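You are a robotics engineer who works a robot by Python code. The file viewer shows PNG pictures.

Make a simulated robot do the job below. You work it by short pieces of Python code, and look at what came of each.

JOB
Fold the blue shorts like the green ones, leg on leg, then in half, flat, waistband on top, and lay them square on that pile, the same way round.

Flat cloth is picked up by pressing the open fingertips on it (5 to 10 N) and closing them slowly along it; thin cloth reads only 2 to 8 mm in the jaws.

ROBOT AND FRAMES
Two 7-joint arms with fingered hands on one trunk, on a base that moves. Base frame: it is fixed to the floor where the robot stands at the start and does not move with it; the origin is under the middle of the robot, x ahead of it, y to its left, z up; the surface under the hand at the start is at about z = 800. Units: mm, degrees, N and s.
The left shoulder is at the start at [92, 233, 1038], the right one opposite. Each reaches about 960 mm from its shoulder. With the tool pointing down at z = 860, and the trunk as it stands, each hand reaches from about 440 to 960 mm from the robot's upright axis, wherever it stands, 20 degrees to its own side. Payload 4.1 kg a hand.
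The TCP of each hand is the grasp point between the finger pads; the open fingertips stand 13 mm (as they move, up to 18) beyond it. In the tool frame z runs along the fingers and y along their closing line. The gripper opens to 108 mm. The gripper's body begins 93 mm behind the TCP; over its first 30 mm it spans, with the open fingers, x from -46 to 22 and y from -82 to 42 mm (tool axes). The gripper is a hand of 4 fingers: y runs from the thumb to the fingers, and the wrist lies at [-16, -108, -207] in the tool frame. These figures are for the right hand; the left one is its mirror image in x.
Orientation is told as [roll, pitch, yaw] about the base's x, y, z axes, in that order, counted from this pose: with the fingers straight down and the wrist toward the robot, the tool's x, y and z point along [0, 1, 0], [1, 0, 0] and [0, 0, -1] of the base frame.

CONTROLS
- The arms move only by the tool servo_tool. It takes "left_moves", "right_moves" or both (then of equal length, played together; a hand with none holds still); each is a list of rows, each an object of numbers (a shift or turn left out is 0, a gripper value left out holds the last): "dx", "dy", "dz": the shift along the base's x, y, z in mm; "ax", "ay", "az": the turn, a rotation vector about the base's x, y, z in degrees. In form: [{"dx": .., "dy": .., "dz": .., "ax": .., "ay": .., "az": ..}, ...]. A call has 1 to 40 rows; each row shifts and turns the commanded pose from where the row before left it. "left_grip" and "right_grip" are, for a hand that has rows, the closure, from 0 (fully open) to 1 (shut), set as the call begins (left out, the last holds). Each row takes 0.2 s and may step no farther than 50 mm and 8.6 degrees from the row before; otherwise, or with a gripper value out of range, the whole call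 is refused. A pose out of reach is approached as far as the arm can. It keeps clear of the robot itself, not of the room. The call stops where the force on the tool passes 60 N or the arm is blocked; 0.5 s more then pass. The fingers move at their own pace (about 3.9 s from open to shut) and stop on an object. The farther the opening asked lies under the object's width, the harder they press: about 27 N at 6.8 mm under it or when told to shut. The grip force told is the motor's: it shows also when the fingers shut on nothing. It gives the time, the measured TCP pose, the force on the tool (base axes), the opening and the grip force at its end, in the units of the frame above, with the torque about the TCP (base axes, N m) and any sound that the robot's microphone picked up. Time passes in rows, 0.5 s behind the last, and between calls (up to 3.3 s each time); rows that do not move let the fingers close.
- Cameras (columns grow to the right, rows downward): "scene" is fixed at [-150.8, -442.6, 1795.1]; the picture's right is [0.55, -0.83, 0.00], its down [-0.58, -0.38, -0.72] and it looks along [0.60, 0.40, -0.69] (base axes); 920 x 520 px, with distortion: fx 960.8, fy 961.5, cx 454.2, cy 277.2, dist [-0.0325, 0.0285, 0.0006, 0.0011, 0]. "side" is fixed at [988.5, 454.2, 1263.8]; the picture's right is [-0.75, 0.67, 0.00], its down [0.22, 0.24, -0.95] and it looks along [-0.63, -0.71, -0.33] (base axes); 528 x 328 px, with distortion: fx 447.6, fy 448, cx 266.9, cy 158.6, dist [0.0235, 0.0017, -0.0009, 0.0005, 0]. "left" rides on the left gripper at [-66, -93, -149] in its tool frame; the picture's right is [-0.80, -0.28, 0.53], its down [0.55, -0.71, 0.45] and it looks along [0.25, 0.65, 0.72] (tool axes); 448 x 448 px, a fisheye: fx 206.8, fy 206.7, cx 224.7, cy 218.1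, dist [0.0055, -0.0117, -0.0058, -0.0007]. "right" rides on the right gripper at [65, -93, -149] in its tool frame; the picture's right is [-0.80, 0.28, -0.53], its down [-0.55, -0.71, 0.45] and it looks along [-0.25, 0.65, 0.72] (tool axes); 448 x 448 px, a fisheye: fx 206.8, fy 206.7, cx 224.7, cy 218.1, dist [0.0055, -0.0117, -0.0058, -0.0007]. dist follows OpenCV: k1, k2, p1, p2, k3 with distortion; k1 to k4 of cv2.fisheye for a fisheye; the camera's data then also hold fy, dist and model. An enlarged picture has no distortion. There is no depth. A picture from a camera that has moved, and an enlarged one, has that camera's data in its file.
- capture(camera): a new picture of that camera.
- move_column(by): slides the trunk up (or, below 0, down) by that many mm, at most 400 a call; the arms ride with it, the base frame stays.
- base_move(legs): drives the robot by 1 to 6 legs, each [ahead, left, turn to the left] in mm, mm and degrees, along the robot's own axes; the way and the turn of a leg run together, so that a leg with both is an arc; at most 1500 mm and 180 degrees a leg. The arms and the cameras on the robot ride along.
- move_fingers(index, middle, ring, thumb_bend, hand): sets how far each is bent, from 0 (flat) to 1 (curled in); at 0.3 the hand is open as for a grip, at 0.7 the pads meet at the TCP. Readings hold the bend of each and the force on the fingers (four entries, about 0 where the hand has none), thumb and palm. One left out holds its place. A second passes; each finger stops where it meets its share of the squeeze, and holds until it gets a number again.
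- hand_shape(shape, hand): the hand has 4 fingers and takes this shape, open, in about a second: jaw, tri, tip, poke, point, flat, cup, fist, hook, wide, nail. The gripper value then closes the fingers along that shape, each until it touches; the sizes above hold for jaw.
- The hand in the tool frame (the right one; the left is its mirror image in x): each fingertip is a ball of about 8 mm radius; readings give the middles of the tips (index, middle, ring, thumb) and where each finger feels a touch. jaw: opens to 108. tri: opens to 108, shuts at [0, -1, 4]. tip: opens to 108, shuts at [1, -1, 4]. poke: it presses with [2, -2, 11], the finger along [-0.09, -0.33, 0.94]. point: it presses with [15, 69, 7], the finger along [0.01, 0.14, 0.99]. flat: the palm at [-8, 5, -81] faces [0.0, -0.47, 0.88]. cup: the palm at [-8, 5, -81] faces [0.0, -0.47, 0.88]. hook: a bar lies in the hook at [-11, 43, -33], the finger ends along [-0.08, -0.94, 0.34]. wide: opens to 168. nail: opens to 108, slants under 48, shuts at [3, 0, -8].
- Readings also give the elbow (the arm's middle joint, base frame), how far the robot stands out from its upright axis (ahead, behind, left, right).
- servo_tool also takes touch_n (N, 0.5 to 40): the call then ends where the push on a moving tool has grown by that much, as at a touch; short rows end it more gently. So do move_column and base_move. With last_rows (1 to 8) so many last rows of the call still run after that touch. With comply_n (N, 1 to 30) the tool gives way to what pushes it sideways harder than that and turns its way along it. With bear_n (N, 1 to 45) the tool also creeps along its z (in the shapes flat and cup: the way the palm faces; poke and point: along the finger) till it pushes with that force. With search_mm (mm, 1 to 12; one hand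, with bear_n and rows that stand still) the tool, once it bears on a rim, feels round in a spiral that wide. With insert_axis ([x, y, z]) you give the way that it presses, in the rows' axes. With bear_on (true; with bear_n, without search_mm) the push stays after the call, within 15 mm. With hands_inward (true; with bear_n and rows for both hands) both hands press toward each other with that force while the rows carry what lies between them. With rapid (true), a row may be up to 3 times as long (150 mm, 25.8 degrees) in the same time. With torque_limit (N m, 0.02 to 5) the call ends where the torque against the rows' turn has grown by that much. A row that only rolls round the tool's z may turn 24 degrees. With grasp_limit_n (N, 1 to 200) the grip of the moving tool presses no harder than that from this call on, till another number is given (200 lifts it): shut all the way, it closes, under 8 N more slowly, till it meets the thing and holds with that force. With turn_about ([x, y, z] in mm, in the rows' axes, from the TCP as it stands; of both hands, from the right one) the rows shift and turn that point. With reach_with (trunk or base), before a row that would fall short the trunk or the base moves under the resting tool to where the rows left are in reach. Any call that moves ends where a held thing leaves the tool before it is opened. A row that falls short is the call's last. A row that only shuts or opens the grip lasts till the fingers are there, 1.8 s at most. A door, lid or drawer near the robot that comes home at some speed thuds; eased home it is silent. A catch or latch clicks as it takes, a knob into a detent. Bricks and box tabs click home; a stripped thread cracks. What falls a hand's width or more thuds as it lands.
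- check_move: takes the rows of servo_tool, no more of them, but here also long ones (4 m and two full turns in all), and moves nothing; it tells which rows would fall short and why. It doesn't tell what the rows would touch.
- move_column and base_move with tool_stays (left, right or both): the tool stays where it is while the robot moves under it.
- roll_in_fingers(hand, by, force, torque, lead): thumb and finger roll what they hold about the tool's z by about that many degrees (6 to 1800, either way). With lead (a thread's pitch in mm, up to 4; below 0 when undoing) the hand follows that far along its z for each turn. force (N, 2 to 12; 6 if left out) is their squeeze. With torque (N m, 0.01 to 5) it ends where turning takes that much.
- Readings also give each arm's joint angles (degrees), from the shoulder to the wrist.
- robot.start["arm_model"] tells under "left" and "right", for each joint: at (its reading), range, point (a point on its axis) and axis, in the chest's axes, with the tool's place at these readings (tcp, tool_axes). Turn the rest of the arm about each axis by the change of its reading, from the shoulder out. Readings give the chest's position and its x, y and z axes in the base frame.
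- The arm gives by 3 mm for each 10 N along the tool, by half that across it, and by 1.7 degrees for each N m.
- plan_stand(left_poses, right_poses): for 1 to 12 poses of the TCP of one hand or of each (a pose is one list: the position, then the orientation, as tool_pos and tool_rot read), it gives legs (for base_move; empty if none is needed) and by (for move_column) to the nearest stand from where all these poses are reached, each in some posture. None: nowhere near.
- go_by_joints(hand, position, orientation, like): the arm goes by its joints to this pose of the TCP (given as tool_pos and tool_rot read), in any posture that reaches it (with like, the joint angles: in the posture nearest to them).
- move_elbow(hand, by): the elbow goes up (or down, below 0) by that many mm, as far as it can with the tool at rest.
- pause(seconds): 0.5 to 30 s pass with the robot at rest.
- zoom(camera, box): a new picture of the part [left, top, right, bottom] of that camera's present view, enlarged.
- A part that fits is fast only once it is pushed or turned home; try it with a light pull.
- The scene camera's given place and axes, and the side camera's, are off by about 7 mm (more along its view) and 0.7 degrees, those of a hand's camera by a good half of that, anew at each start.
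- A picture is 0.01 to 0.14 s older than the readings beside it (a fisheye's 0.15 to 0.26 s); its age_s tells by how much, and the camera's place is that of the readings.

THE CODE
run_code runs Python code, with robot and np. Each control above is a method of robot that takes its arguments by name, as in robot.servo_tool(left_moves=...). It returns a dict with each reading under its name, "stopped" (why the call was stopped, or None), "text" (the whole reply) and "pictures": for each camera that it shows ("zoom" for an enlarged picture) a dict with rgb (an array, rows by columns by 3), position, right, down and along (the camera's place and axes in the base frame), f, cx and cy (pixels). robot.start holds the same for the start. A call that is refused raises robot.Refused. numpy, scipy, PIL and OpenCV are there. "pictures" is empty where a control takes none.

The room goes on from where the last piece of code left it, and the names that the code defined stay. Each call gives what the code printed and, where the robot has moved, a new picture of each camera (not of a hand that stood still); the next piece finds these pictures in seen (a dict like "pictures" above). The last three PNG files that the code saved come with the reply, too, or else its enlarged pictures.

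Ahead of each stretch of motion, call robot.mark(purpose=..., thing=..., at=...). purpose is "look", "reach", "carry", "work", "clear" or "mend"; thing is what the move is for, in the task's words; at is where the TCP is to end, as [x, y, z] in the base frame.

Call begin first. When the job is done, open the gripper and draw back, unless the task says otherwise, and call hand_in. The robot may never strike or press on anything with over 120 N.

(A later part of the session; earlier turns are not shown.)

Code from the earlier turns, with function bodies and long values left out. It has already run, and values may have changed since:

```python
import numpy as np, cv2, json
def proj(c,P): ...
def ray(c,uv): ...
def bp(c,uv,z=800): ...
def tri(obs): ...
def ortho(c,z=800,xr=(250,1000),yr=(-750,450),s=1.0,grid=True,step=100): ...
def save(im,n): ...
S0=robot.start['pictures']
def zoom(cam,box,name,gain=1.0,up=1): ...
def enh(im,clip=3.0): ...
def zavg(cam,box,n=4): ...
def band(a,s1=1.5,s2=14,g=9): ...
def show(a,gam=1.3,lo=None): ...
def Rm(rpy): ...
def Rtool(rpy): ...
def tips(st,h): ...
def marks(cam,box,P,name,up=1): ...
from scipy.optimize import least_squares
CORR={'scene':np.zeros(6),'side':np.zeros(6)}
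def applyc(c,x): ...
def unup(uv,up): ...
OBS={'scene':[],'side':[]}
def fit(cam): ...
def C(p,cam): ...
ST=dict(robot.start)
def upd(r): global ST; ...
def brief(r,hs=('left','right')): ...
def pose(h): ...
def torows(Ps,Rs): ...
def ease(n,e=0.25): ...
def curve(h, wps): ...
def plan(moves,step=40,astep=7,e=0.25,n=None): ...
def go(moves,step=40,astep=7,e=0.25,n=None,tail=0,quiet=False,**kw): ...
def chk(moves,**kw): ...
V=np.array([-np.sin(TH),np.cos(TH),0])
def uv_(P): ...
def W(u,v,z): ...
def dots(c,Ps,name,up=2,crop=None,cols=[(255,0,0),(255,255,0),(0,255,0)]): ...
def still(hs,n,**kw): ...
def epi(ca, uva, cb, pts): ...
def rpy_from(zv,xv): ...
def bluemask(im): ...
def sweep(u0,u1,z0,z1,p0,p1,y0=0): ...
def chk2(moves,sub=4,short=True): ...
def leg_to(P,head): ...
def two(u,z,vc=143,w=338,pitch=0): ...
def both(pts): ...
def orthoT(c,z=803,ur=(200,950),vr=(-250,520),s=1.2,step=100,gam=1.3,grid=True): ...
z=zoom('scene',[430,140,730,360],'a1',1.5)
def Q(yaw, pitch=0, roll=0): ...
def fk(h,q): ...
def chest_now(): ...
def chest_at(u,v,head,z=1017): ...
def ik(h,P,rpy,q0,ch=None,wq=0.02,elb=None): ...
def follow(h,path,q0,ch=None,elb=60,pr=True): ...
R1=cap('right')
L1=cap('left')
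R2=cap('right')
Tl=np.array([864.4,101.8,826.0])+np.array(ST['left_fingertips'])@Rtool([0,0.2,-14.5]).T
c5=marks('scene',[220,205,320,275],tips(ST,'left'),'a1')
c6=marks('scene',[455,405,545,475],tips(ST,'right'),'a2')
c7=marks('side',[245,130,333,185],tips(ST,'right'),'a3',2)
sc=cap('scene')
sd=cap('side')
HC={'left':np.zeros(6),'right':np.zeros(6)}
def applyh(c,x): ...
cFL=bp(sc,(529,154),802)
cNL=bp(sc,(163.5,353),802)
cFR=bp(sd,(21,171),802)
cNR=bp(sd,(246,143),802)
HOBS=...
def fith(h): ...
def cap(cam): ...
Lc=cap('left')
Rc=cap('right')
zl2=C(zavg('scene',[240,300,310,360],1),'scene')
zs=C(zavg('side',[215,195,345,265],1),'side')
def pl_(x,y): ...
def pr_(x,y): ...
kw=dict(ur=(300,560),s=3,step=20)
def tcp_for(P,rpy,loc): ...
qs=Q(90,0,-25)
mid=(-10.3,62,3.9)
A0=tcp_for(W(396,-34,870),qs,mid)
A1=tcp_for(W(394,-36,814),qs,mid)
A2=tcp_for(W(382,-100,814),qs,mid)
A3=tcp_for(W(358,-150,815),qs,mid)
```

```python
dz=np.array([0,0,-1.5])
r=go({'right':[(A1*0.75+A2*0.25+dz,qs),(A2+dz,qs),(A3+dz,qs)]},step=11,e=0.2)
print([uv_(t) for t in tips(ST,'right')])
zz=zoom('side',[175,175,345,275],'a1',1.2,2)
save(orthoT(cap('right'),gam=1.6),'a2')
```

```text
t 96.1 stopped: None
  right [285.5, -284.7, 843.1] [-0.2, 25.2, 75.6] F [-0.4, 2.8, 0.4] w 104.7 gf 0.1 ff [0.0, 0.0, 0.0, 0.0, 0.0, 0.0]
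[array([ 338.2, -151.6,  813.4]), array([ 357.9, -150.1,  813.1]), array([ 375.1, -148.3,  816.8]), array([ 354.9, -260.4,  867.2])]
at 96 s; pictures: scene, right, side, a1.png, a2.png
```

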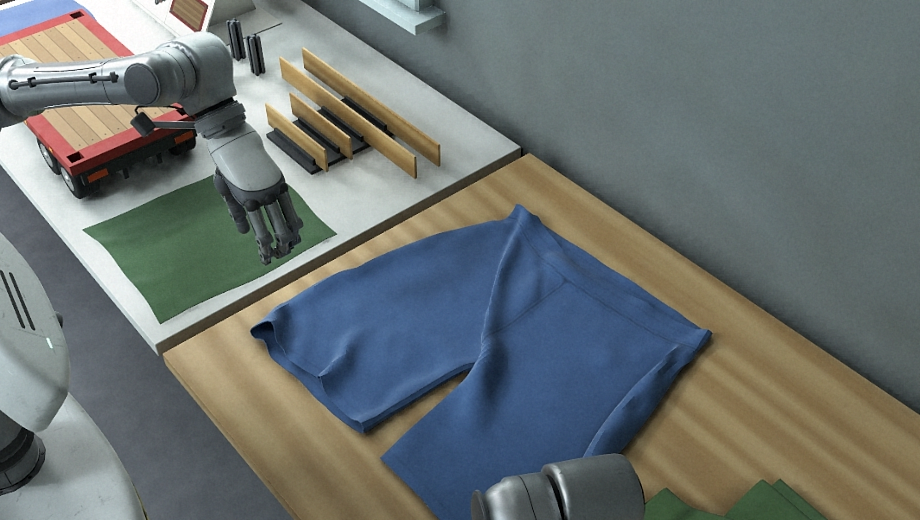

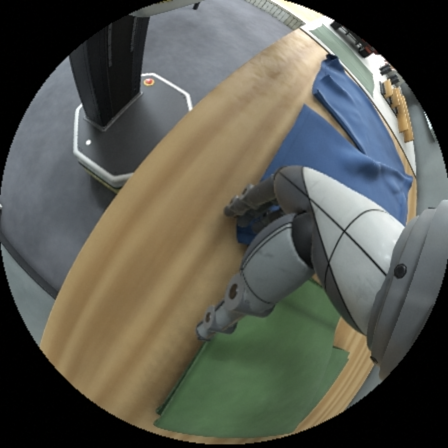

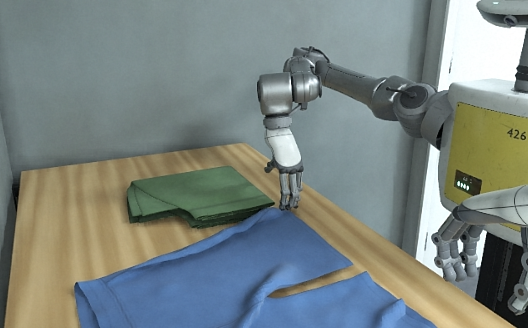

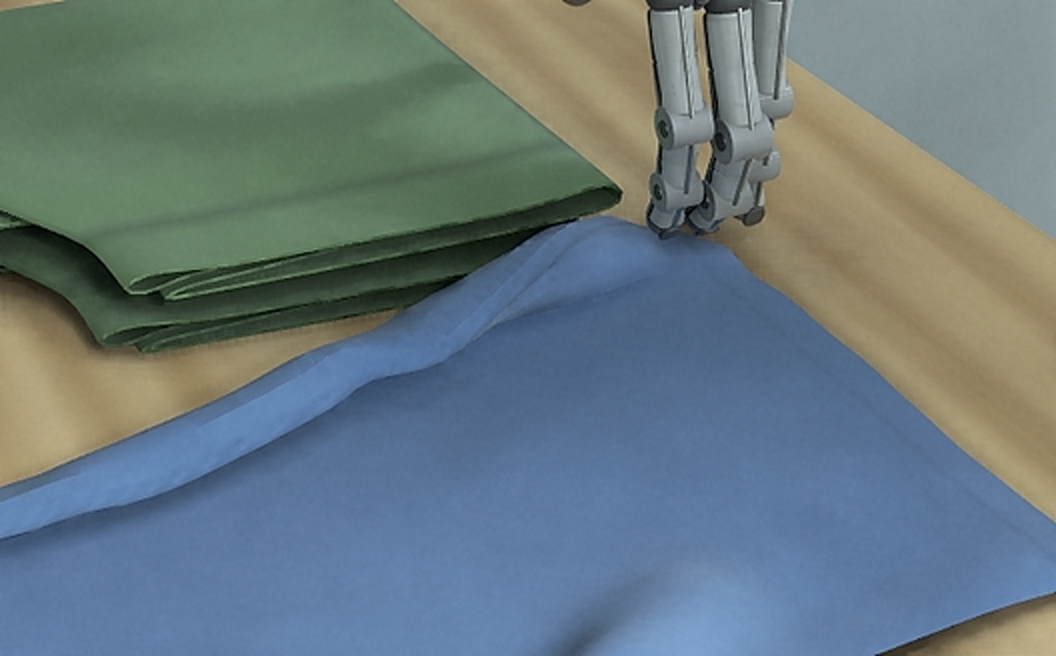

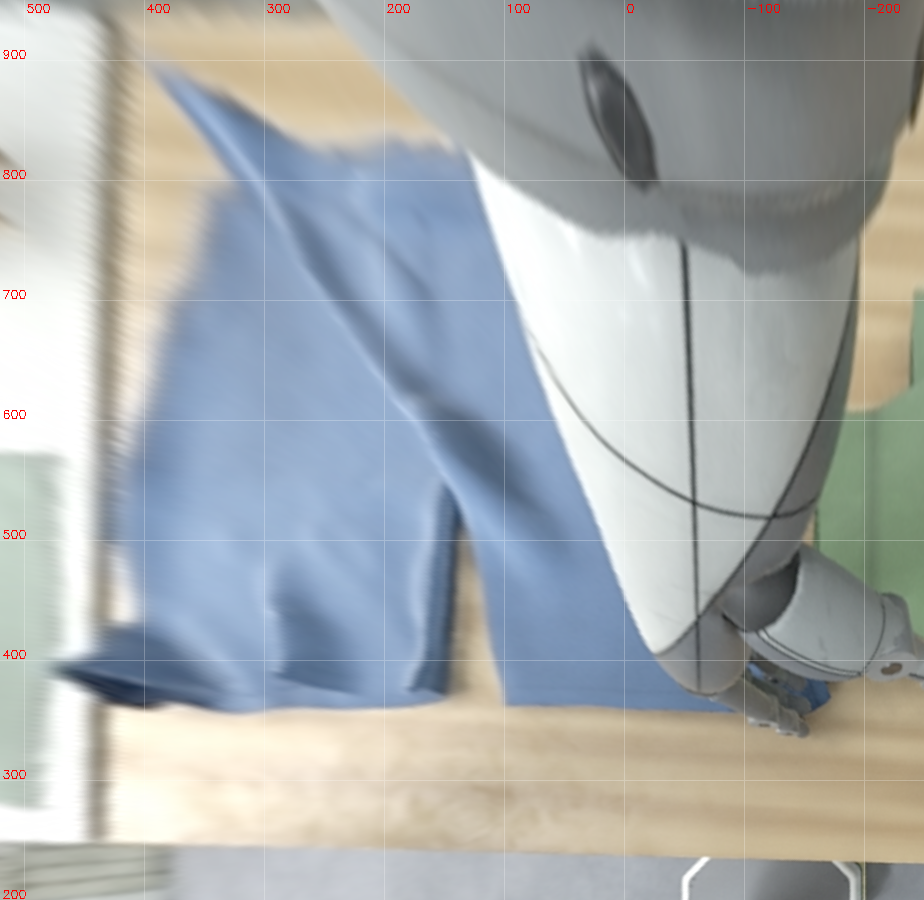

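```python
Rc=cap('right'); save(cv2.resize(show(Rc['rgb'][170:290,190:310].astype(float),2.2),None,fx=7,fy=7,interpolation=cv2.INTER_CUBIC),'a1')
zs=C(zavg('side',[240,180,328,235],3),'side'); save(cv2.resize(band(zs['avg'],0.8,10,2),None,fx=2,fy=2,interpolation=cv2.INTER_CUBIC),'a2')
save(orthoT(Rc,806,ur=(310,450),vr=(-220,-60),s=5,step=20,gam=2.0),'a3')
```

```text
at 96 s; pictures: a1.png, a2.png, a3.png
```

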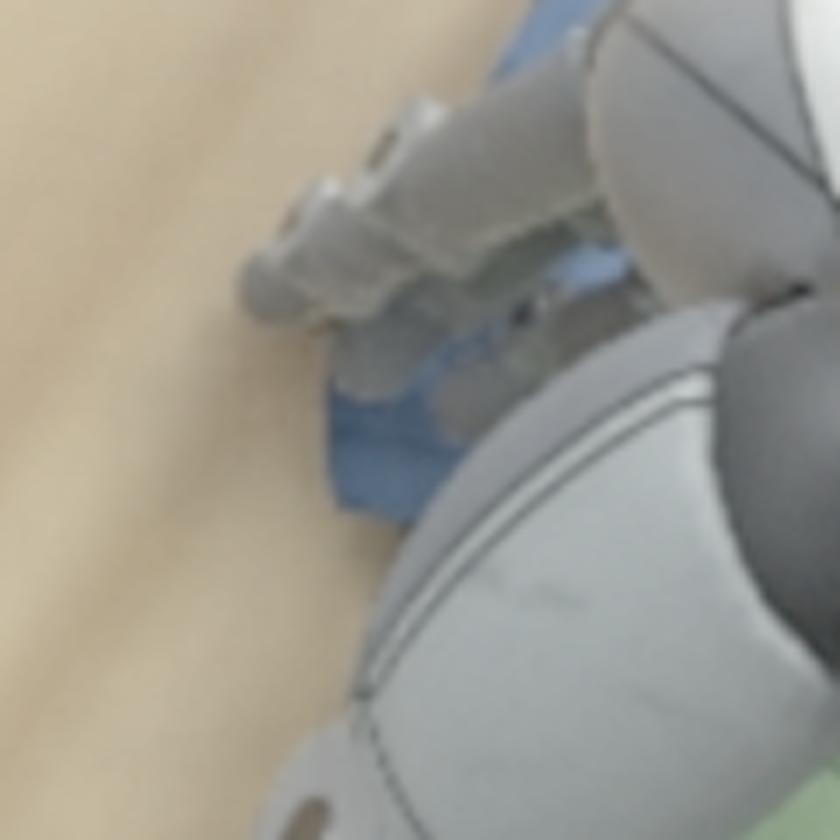

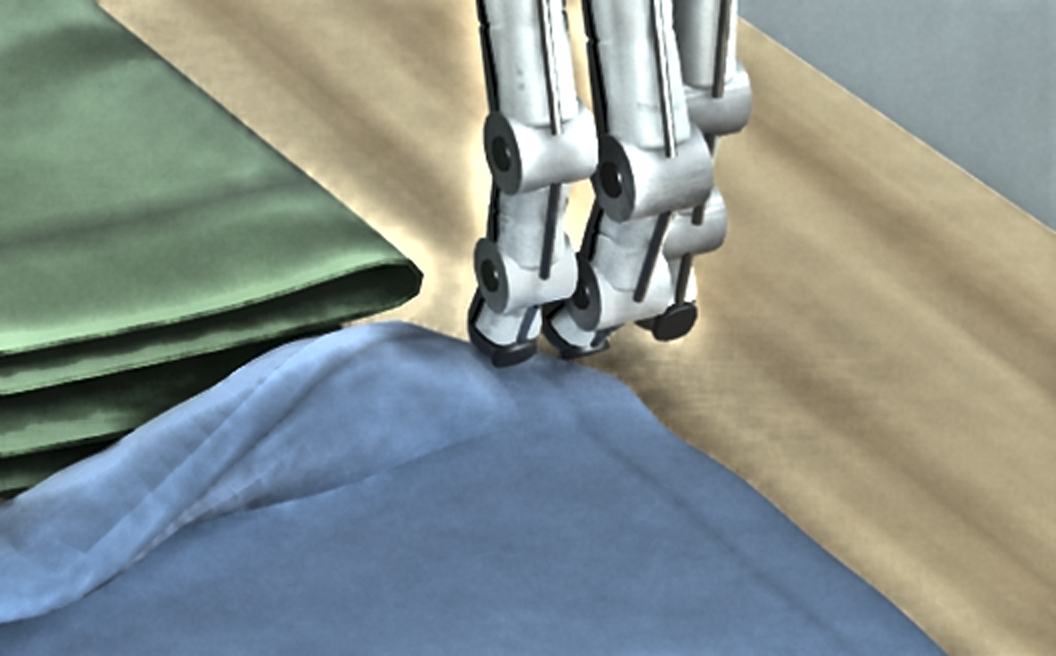

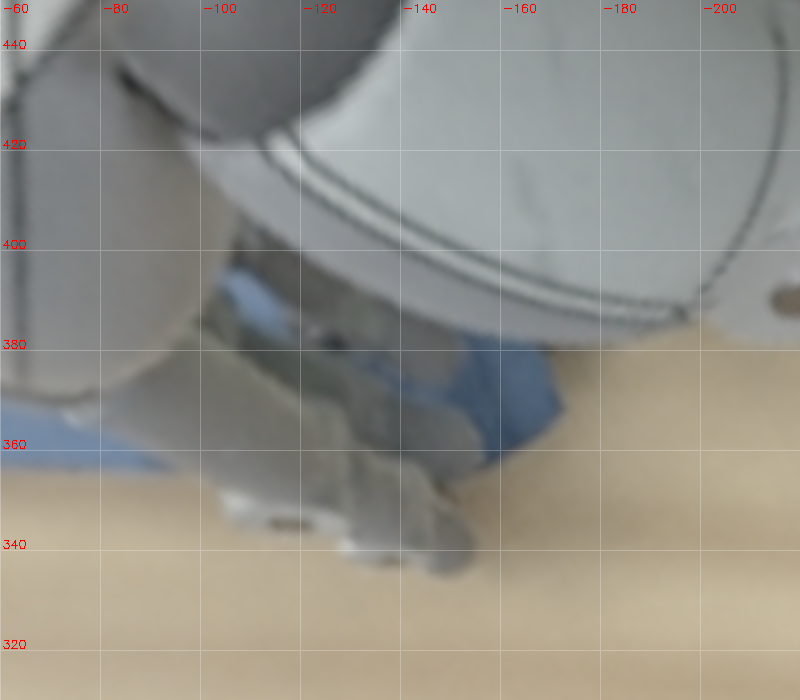

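```python
pr,_=pose('right')
mv={'right':[(pr+np.array([0,0,14]),Q(93,0,-17)),(W(368,-150,842),Q(100)),(W(370,-148,819),Q(100))],'left':[(W(394,390,900),Q(-90)),(W(389,387,855),Q(-90)),(W(388,387,819),Q(-90))]}
if chk2(mv):
    robot.mark(purpose='reach',thing='outer hem corners of the blue shorts',at=[float(x) for x in W(370,-148,815)])
    r=go(mv,step=14,astep=3,e=0.3,right_grip=0.44)
    print([uv_(t) for t in tips(ST,'right')]);print([uv_(t) for t in tips(ST,'left')])
    Lc=cap('left'); Rc=cap('right')
    save(np.hstack([cv2.resize(show(Lc['rgb'][200:330,180:310].astype(float),1.3),None,fx=5,fy=5,interpolation=cv2.INTER_CUBIC),cv2.resize(show(Rc['rgb'][200:330,150:280].astype(float),2.0),None,fx=5,fy=5,interpolation=cv2.INTER_CUBIC)]),'a1')
    zz=zoom('scene',[210,270,350,380],'a2',1.5); zz=zoom('side',[240,175,340,240],'a3',1.2,2)
```

```text
every row is in reach
t 99.5 stopped: None
  right [321.1, -235.6, 819.6] [-0.2, 0.1, 85.5] F [0.3, 1.9, 2.0] w 60.2 gf 0.0 ff [0.0, 0.0, 0.1, 0.1, 1.9, 0.0]
  left [472.2, 278.4, 819.0] [0.1, 0.1, -104.4] F [0.2, -1.0, 2.3] w 53.5 gf 0.0 ff [0.1, 0.0, 0.1, 0.1, 0.1, 0.1]
[array([ 355.1, -112. ,  815. ]), array([ 372.8, -108.5,  815.7]), array([ 390.8, -106.1,  818.9]), array([ 379.9, -185. ,  817. ])]
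[array([379.2, 352.1, 814.2]), array([397.3, 353.1, 814.8]), array([416.8, 351.7, 818.6]), array([391.3, 422.6, 816.1])]
at 99 s; pictures: scene, right, left, side, a1.png, a2.png, a3.png
```

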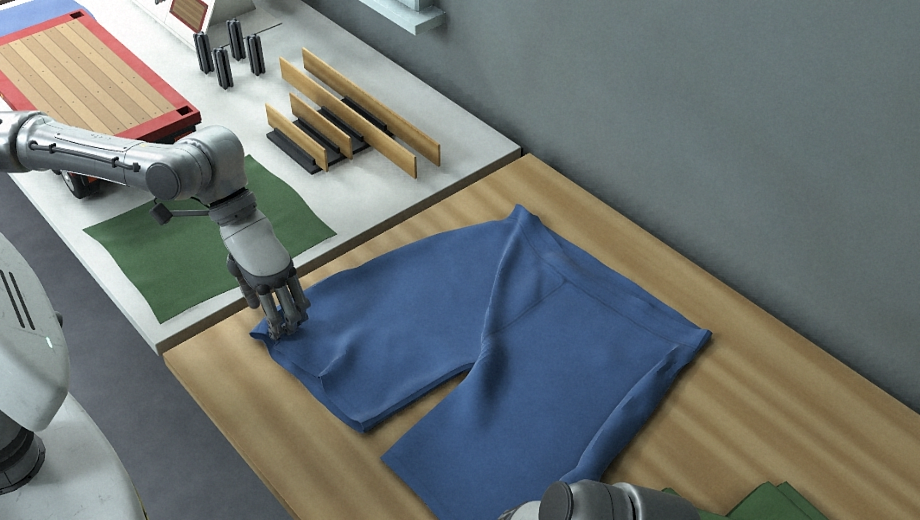

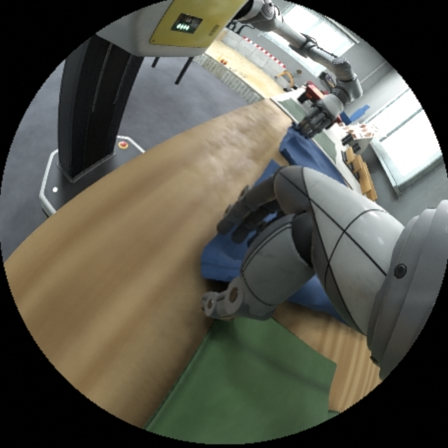

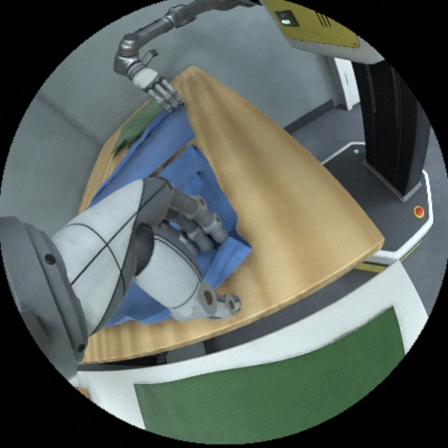

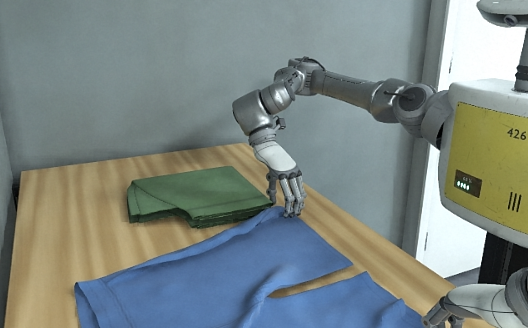

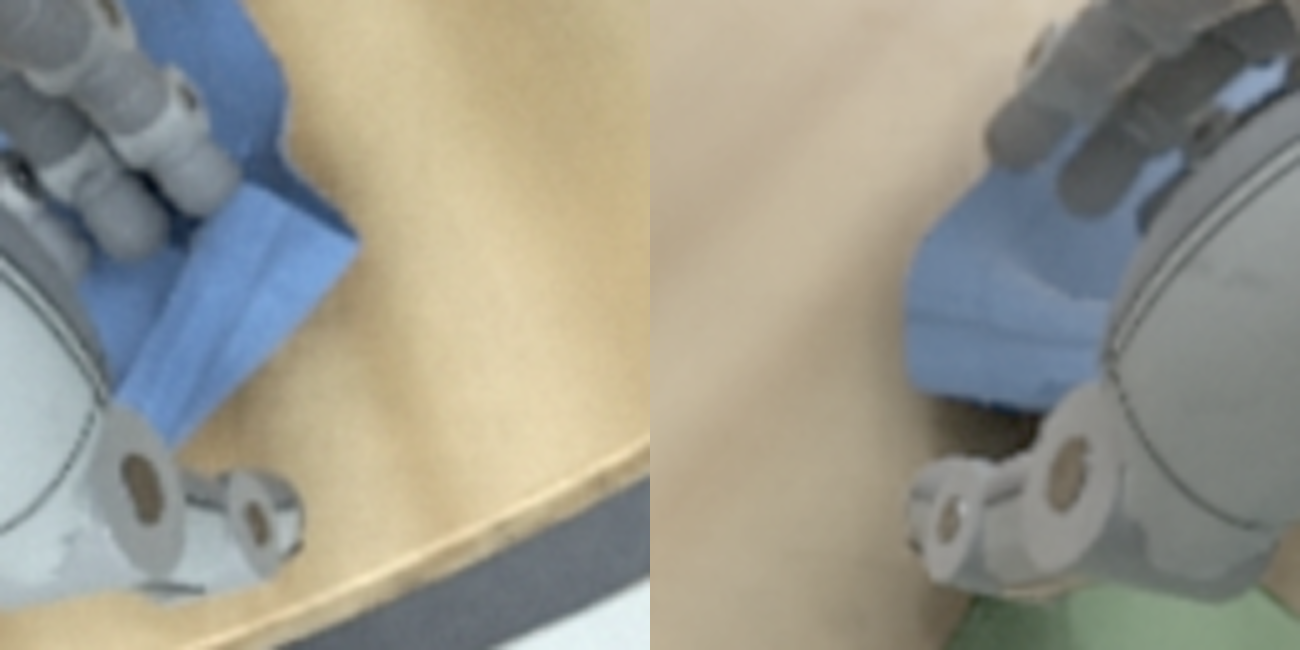

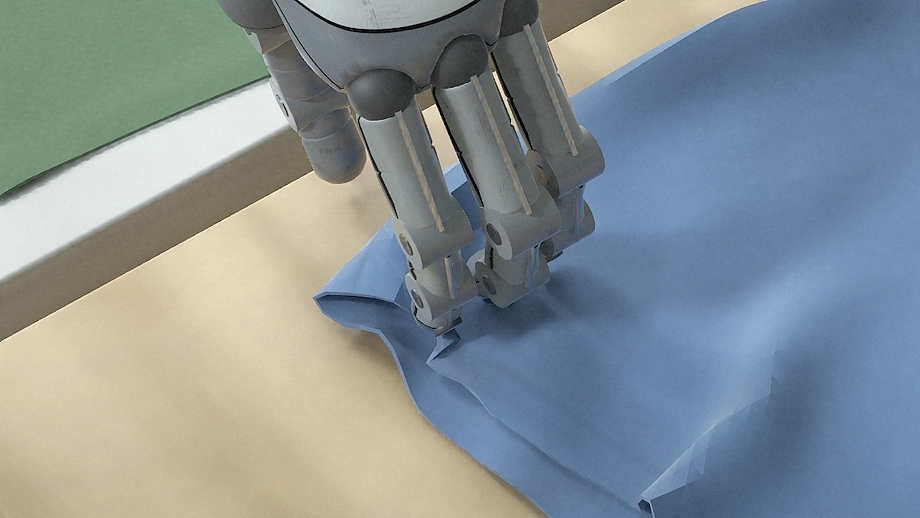

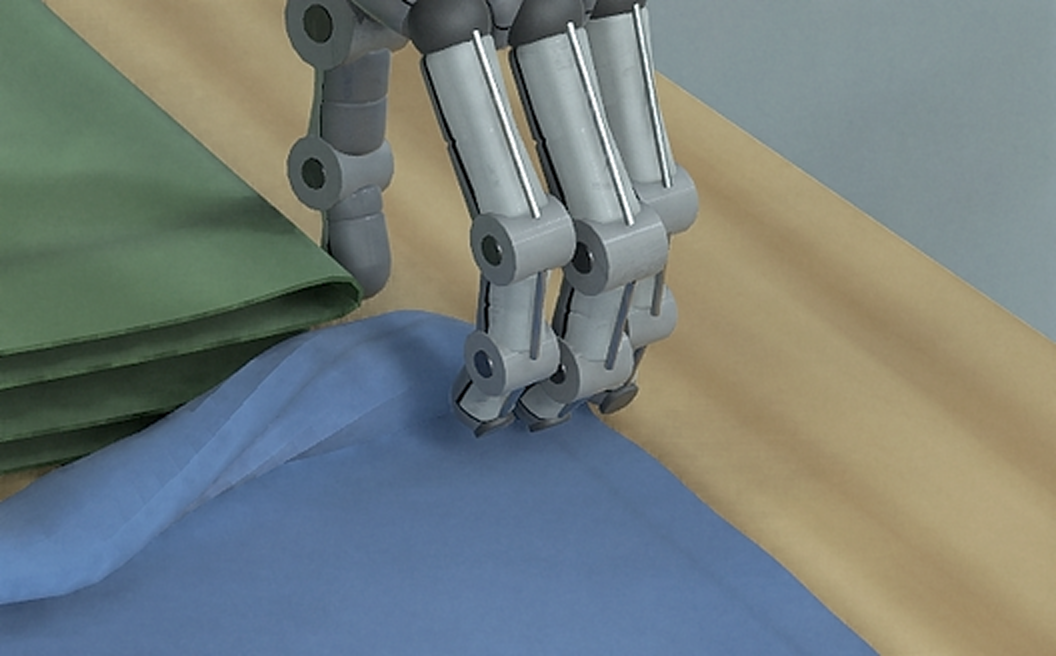

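```python
robot.mark(purpose='work',thing='outer hem corners of the blue shorts',at=[float(x) for x in W(367,-140,815)])
r=go({'right':[(W(367,-146,816),Q(100))],'left':[(W(387,385,816),Q(-90))]},n=2,e=0)
d=V*1.0
r=upd(robot.servo_tool(right_moves=[dict(dx=float(d[0]),dy=float(d[1]))]*6+[dict(dx=0)]*5,left_moves=[dict(dx=0)]*11,bear_n=4,left_grip=1.0,right_grip=1.0)); brief(r)
print([uv_(t) for t in tips(ST,'right')]);print([uv_(t) for t in tips(ST,'left')])
def handcams(name='a1',g=(1.3,2.0)):
    global Lc,Rc
    Lc=cap('left'); Rc=cap('right')
    save(np.hstack([cv2.resize(show(Lc['rgb'][200:330,165:295].astype(float),g[0]),None,fx=5,fy=5,interpolation=cv2.INTER_CUBIC),cv2.resize(show(Rc['rgb'][200:330,155:285].astype(float),g[1]),None,fx=5,fy=5,interpolation=cv2.INTER_CUBIC)]),name)
handcams()
zz=zoom('scene',[210,270,350,380],'a2',1.5); zz=zoom('side',[240,175,340,240],'a3',1.2,2)
```

```text
t 100.4 stopped: None
  right [319.5, -232.0, 815.4] [0.1, -0.3, 85.5] F [0.9, 1.5, 0.0] w 61.3 gf 0.0 ff [0.0, 0.0, 0.1, 0.0, 0.0, 0.0]
  left [470.5, 276.2, 816.5] [0.1, 0.1, -104.4] F [0.6, -1.0, 1.5] w 53.2 gf 0.0 ff [0.0, 0.0, 0.1, 0.0, 0.0, 0.0]
t 103.1 stopped: None
  left [470.6, 276.7, 815.8] [0.1, 0.1, -104.4] F [0.2, -1.1, 3.6] w 0.0 gf 27.1 ff [0.0, 0.1, 0.0, 0.0, 0.0, 0.1]
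  right [321.0, -226.2, 814.2] [0.1, -0.3, 85.5] F [0.0, 1.4, 5.6] w 0.0 gf 26.9 ff [0.1, 0.0, 0.1, 0.1, 0.0, 0.0]
[array([ 358.1, -139.8,  810.6]), array([ 375.3, -132.2,  810. ]), array([ 393.3, -134. ,  813.1]), array([ 369.1, -153. ,  809.9])]
[array([376.4, 381.6, 810.4]), array([397.1, 381.8, 810.7]), array([415.2, 383.9, 815.2]), array([385.8, 395.6, 812.1])]
at 106 s; pictures: scene, right, left, side, a1.png, a2.png, a3.png
```

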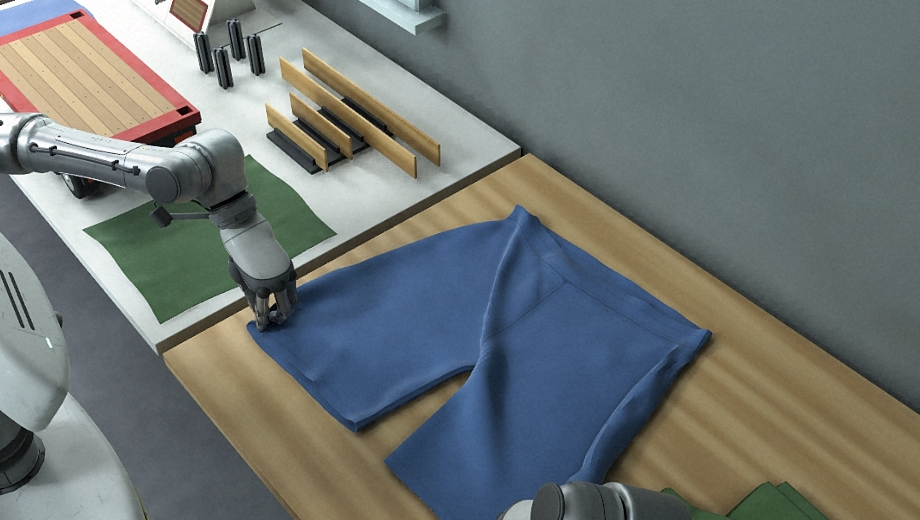

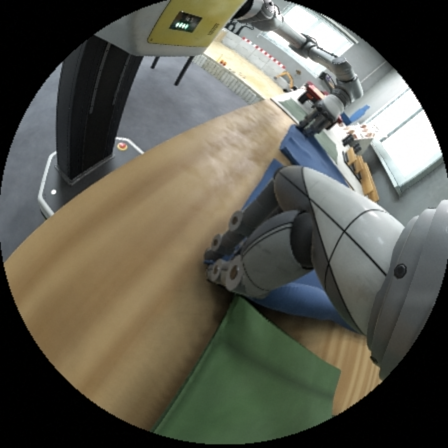

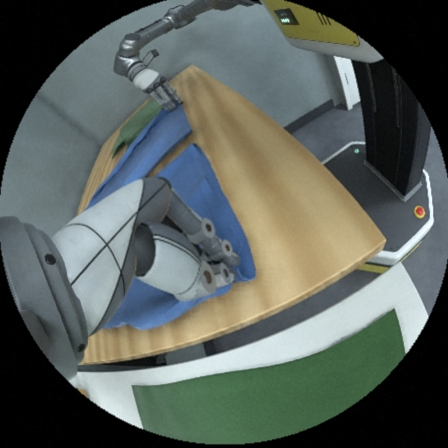

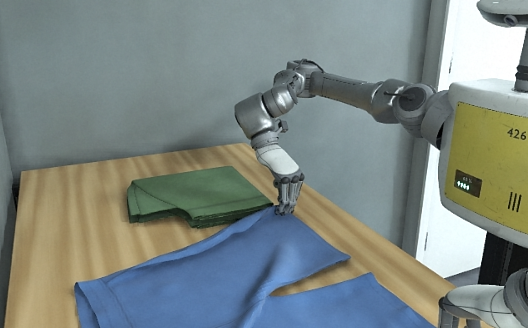

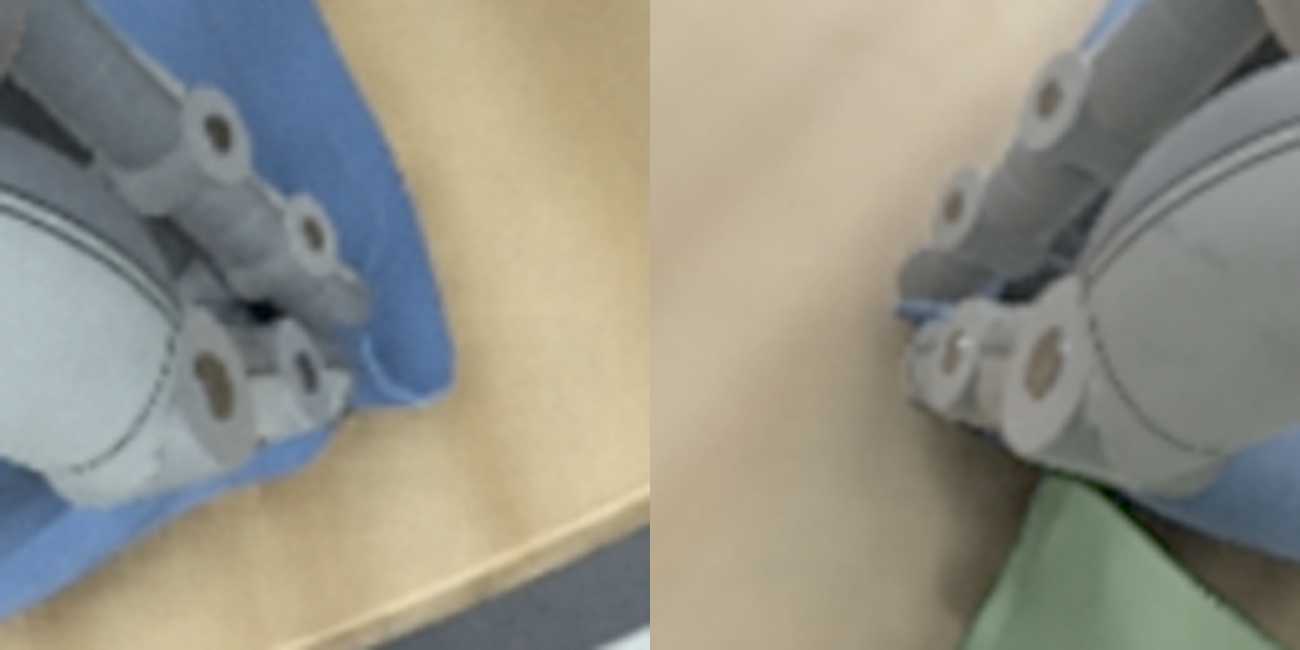

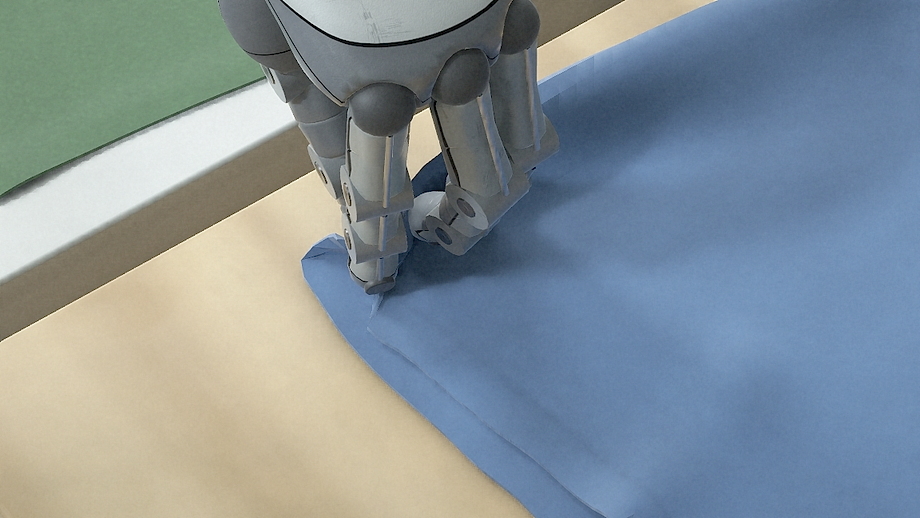

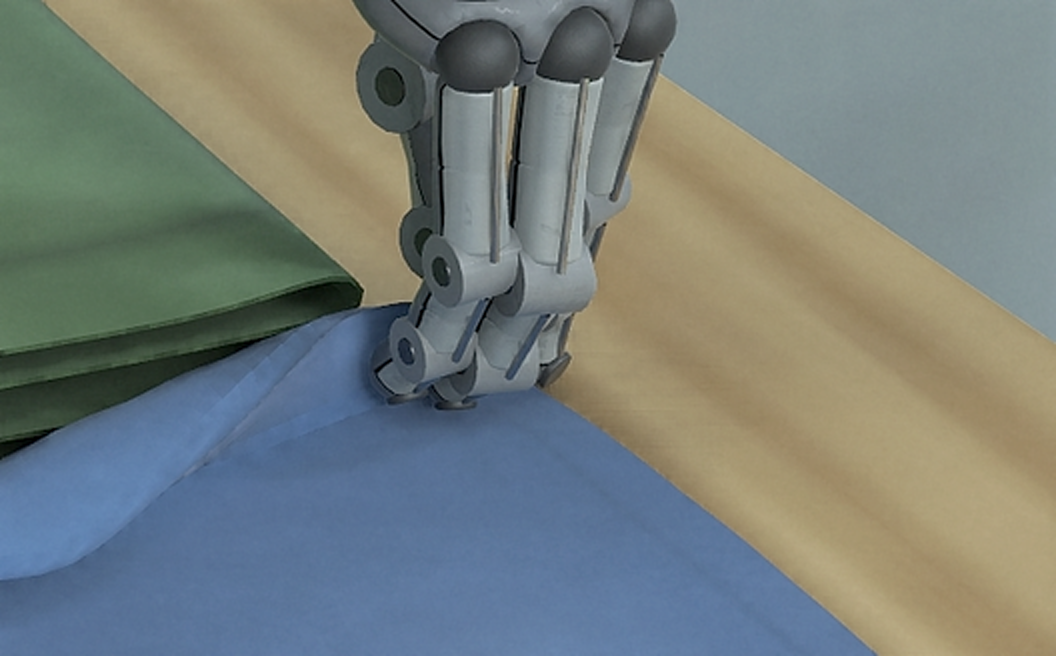

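```python
robot.mark(purpose='work',thing='legs of the blue shorts, pulled smooth',at=[float(x) for x in W(362,412,845)])
mv={'right':[(W(362,-138,835),Q(98)),(W(356,-136,852),Q(95))],'left':[(W(381,392,832),Q(-90)),(W(364,410,846),Q(-90))]}
r=go(mv,step=6,astep=2,e=0.3)
save(orthoT(cap('scene')),'a1'); handcams('a2'); zz=zoom('scene',[200,270,400,440],'a3',1.5)
```

```text
t 109.6 stopped: None
  right [311.0, -220.6, 850.6] [0.3, 0.1, 81.1] F [1.1, 2.9, -1.3] w 0.0 gf 26.9 ff [0.0, 0.0, 0.0, 0.0, 0.0, 0.0]
  left [453.9, 306.0, 845.8] [-0.3, -0.3, -104.4] F [-0.8, -2.4, -0.7] w 0.0 gf 27.2 ff [0.0, 0.1, 0.0, 0.1, 0.1, 0.0]
at 113 s; pictures: scene, right, left, side, a1.png, a2.png, a3.png
```

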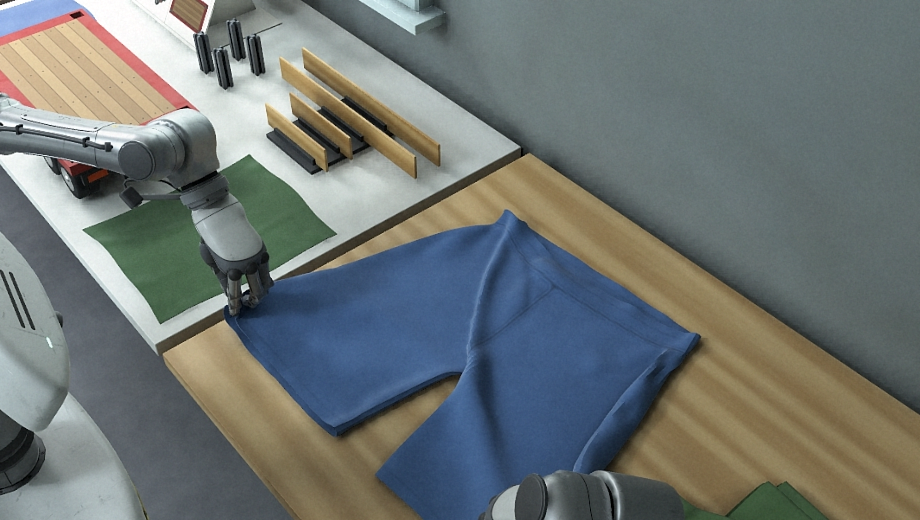

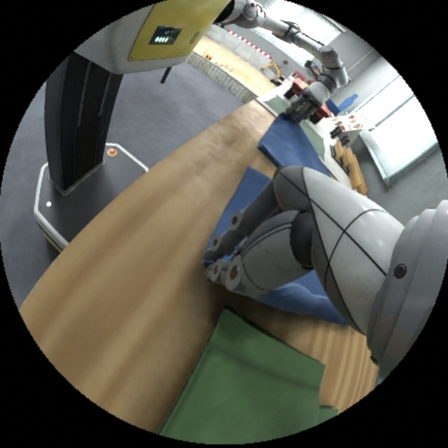

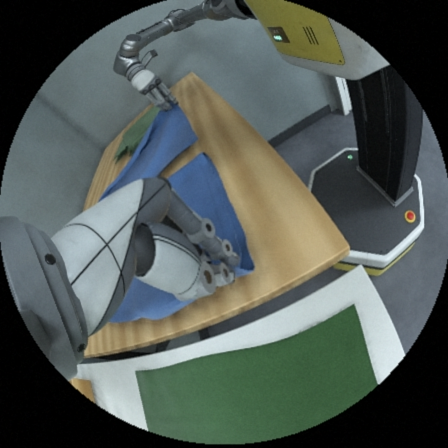

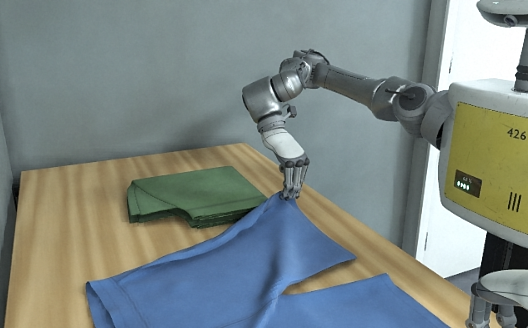

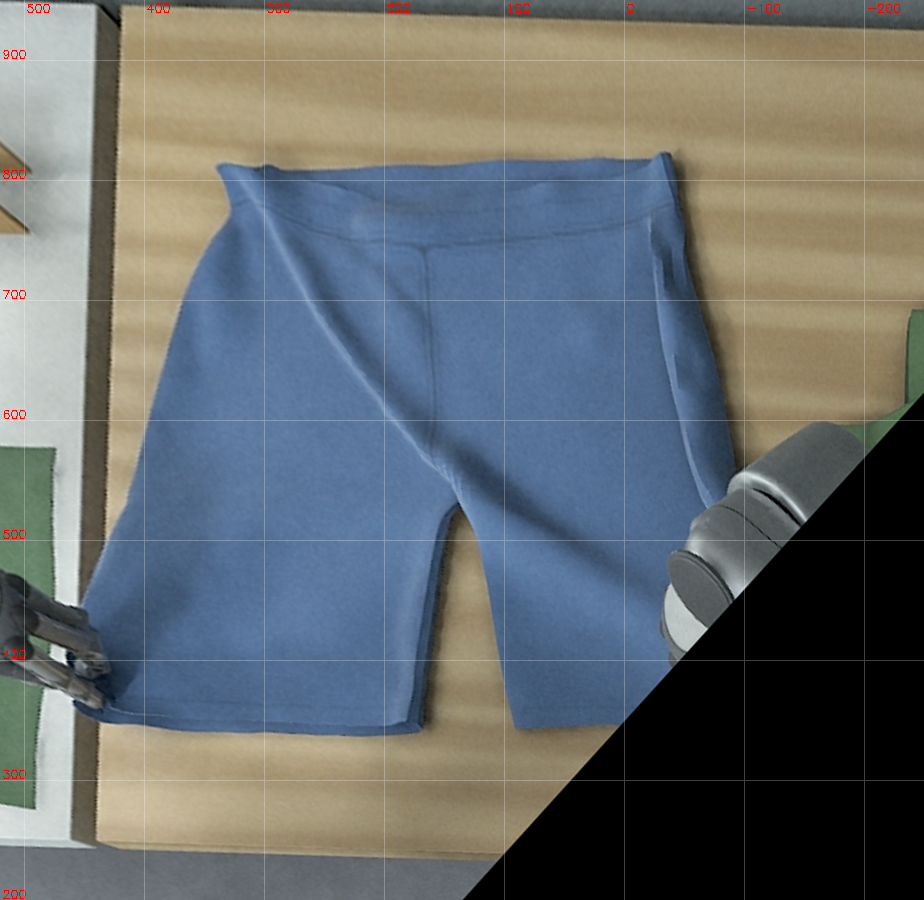

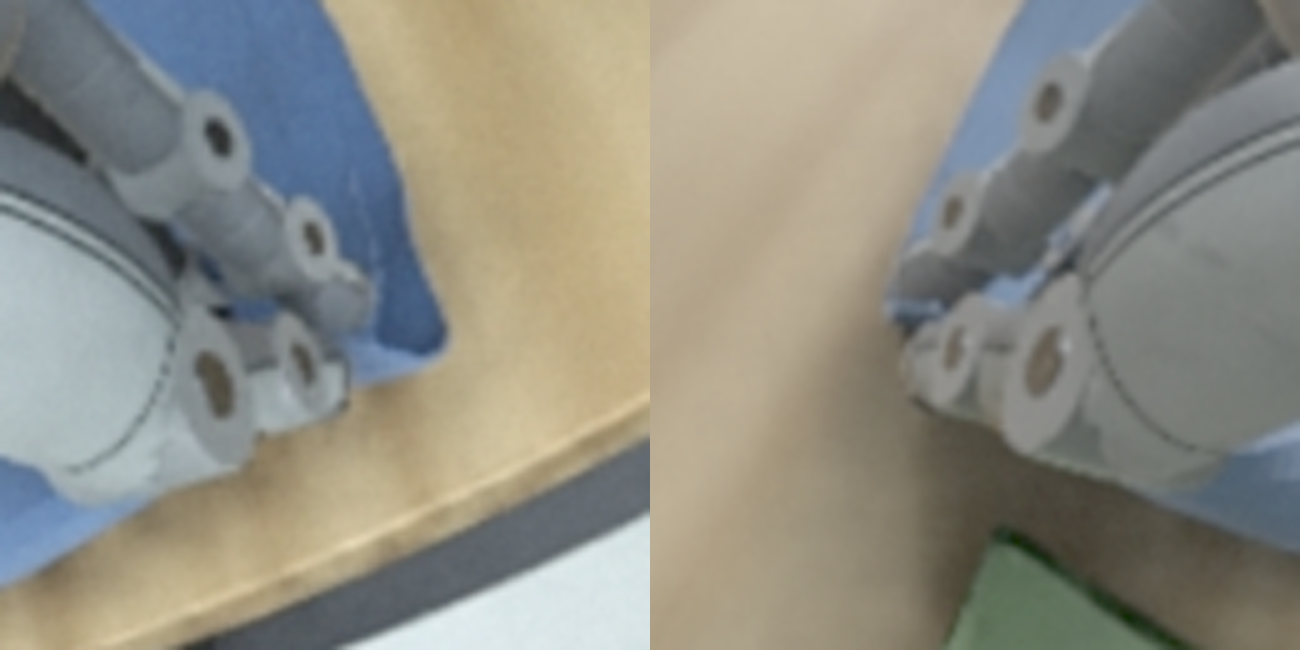

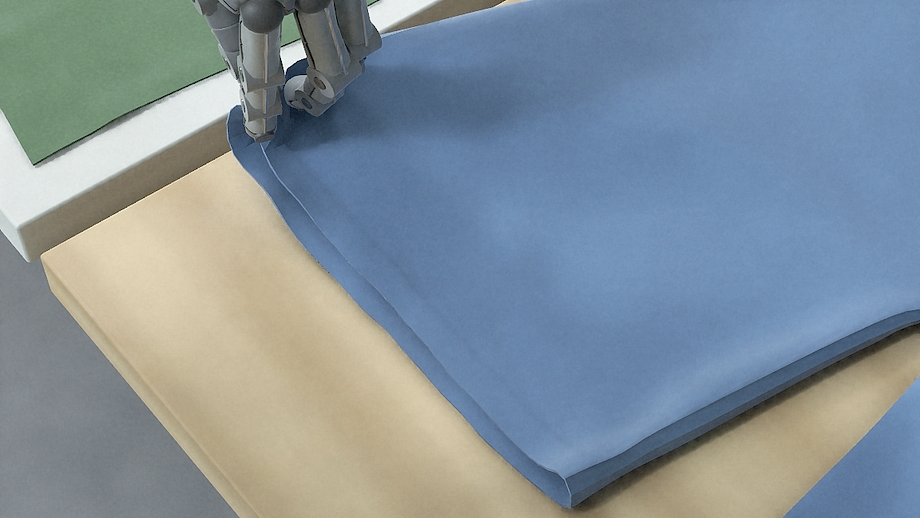

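```python
r=go({'left':[(W(362,412,823),Q(-90))]},step=7,e=0.3)
robot.mark(purpose='clear',thing='left hem corner of the blue shorts',at=[float(x) for x in W(365,416,880)])
r=go({'left':[(W(362,417,824),Q(-90))]},n=5,e=0,left_grip=0.62)
qt=Q(-80,0,-20)
thumbL=(5,-48,2.5)
B0=tcp_for(W(548,-12,865),qt,thumbL)
mv={'left':[(W(366,416,872),Q(-90)),(W(450,220,925),Q(-85,0,-10)),(B0,qt)]}
if chk2(mv):
    robot.mark(purpose='reach',thing='rolled right side seam of the blue shorts',at=[float(x) for x in B0])
    r=go(mv,step=32,e=0.3,left_grip=0.3)
    print(ST['left_fingertips'],[uv_(t) for t in tips(ST,'left')],uv_(ST['left_elbow']))
    save(orthoT(cap('scene')),'a1'); save(orthoT(cap('left')),'a2'); zz=zoom('side',[60,170,360,328],'a3',1.2,2)
```

```text
t 118.2 stopped: None
  left [453.3, 309.8, 822.9] [-0.1, 0.1, -104.4] F [0.0, -1.5, 2.4] w 0.0 gf 27.2 ff [0.0, 0.0, 0.0, 0.1, 0.0, 0.1]
t 120.5 stopped: None
  left [453.9, 313.9, 824.3] [0.0, 0.1, -104.4] F [-0.9, -1.2, 0.5] w 42.0 gf 0.2 ff [0.1, 0.0, 0.0, 0.0, 0.0, 0.1]
every row is in reach
t 126.4 stopped: None
  left [520.4, -193.5, 882.6] [-3.5, -19.8, -93.7] F [-0.4, 1.1, 0.2] w 75.6 gf 0.0 ff [0.0, 0.0, 0.0, 0.1, 0.0, 0.0]
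[[-9.1, 44.4, 3.7], [9.6, 44.4, 3.8], [27.8, 45.6, 1.2], [4.9, -46.2, 3.0]] [array([ 551. , -101.8,  894.7]), array([569.4, -98.8, 893.5]), array([587.5, -96. , 895.3]), array([548.9, -15.5, 863.9])] [410.8 426.6 970. ]
at 126 s; pictures: scene, left, side, a1.png, a2.png, a3.png
```

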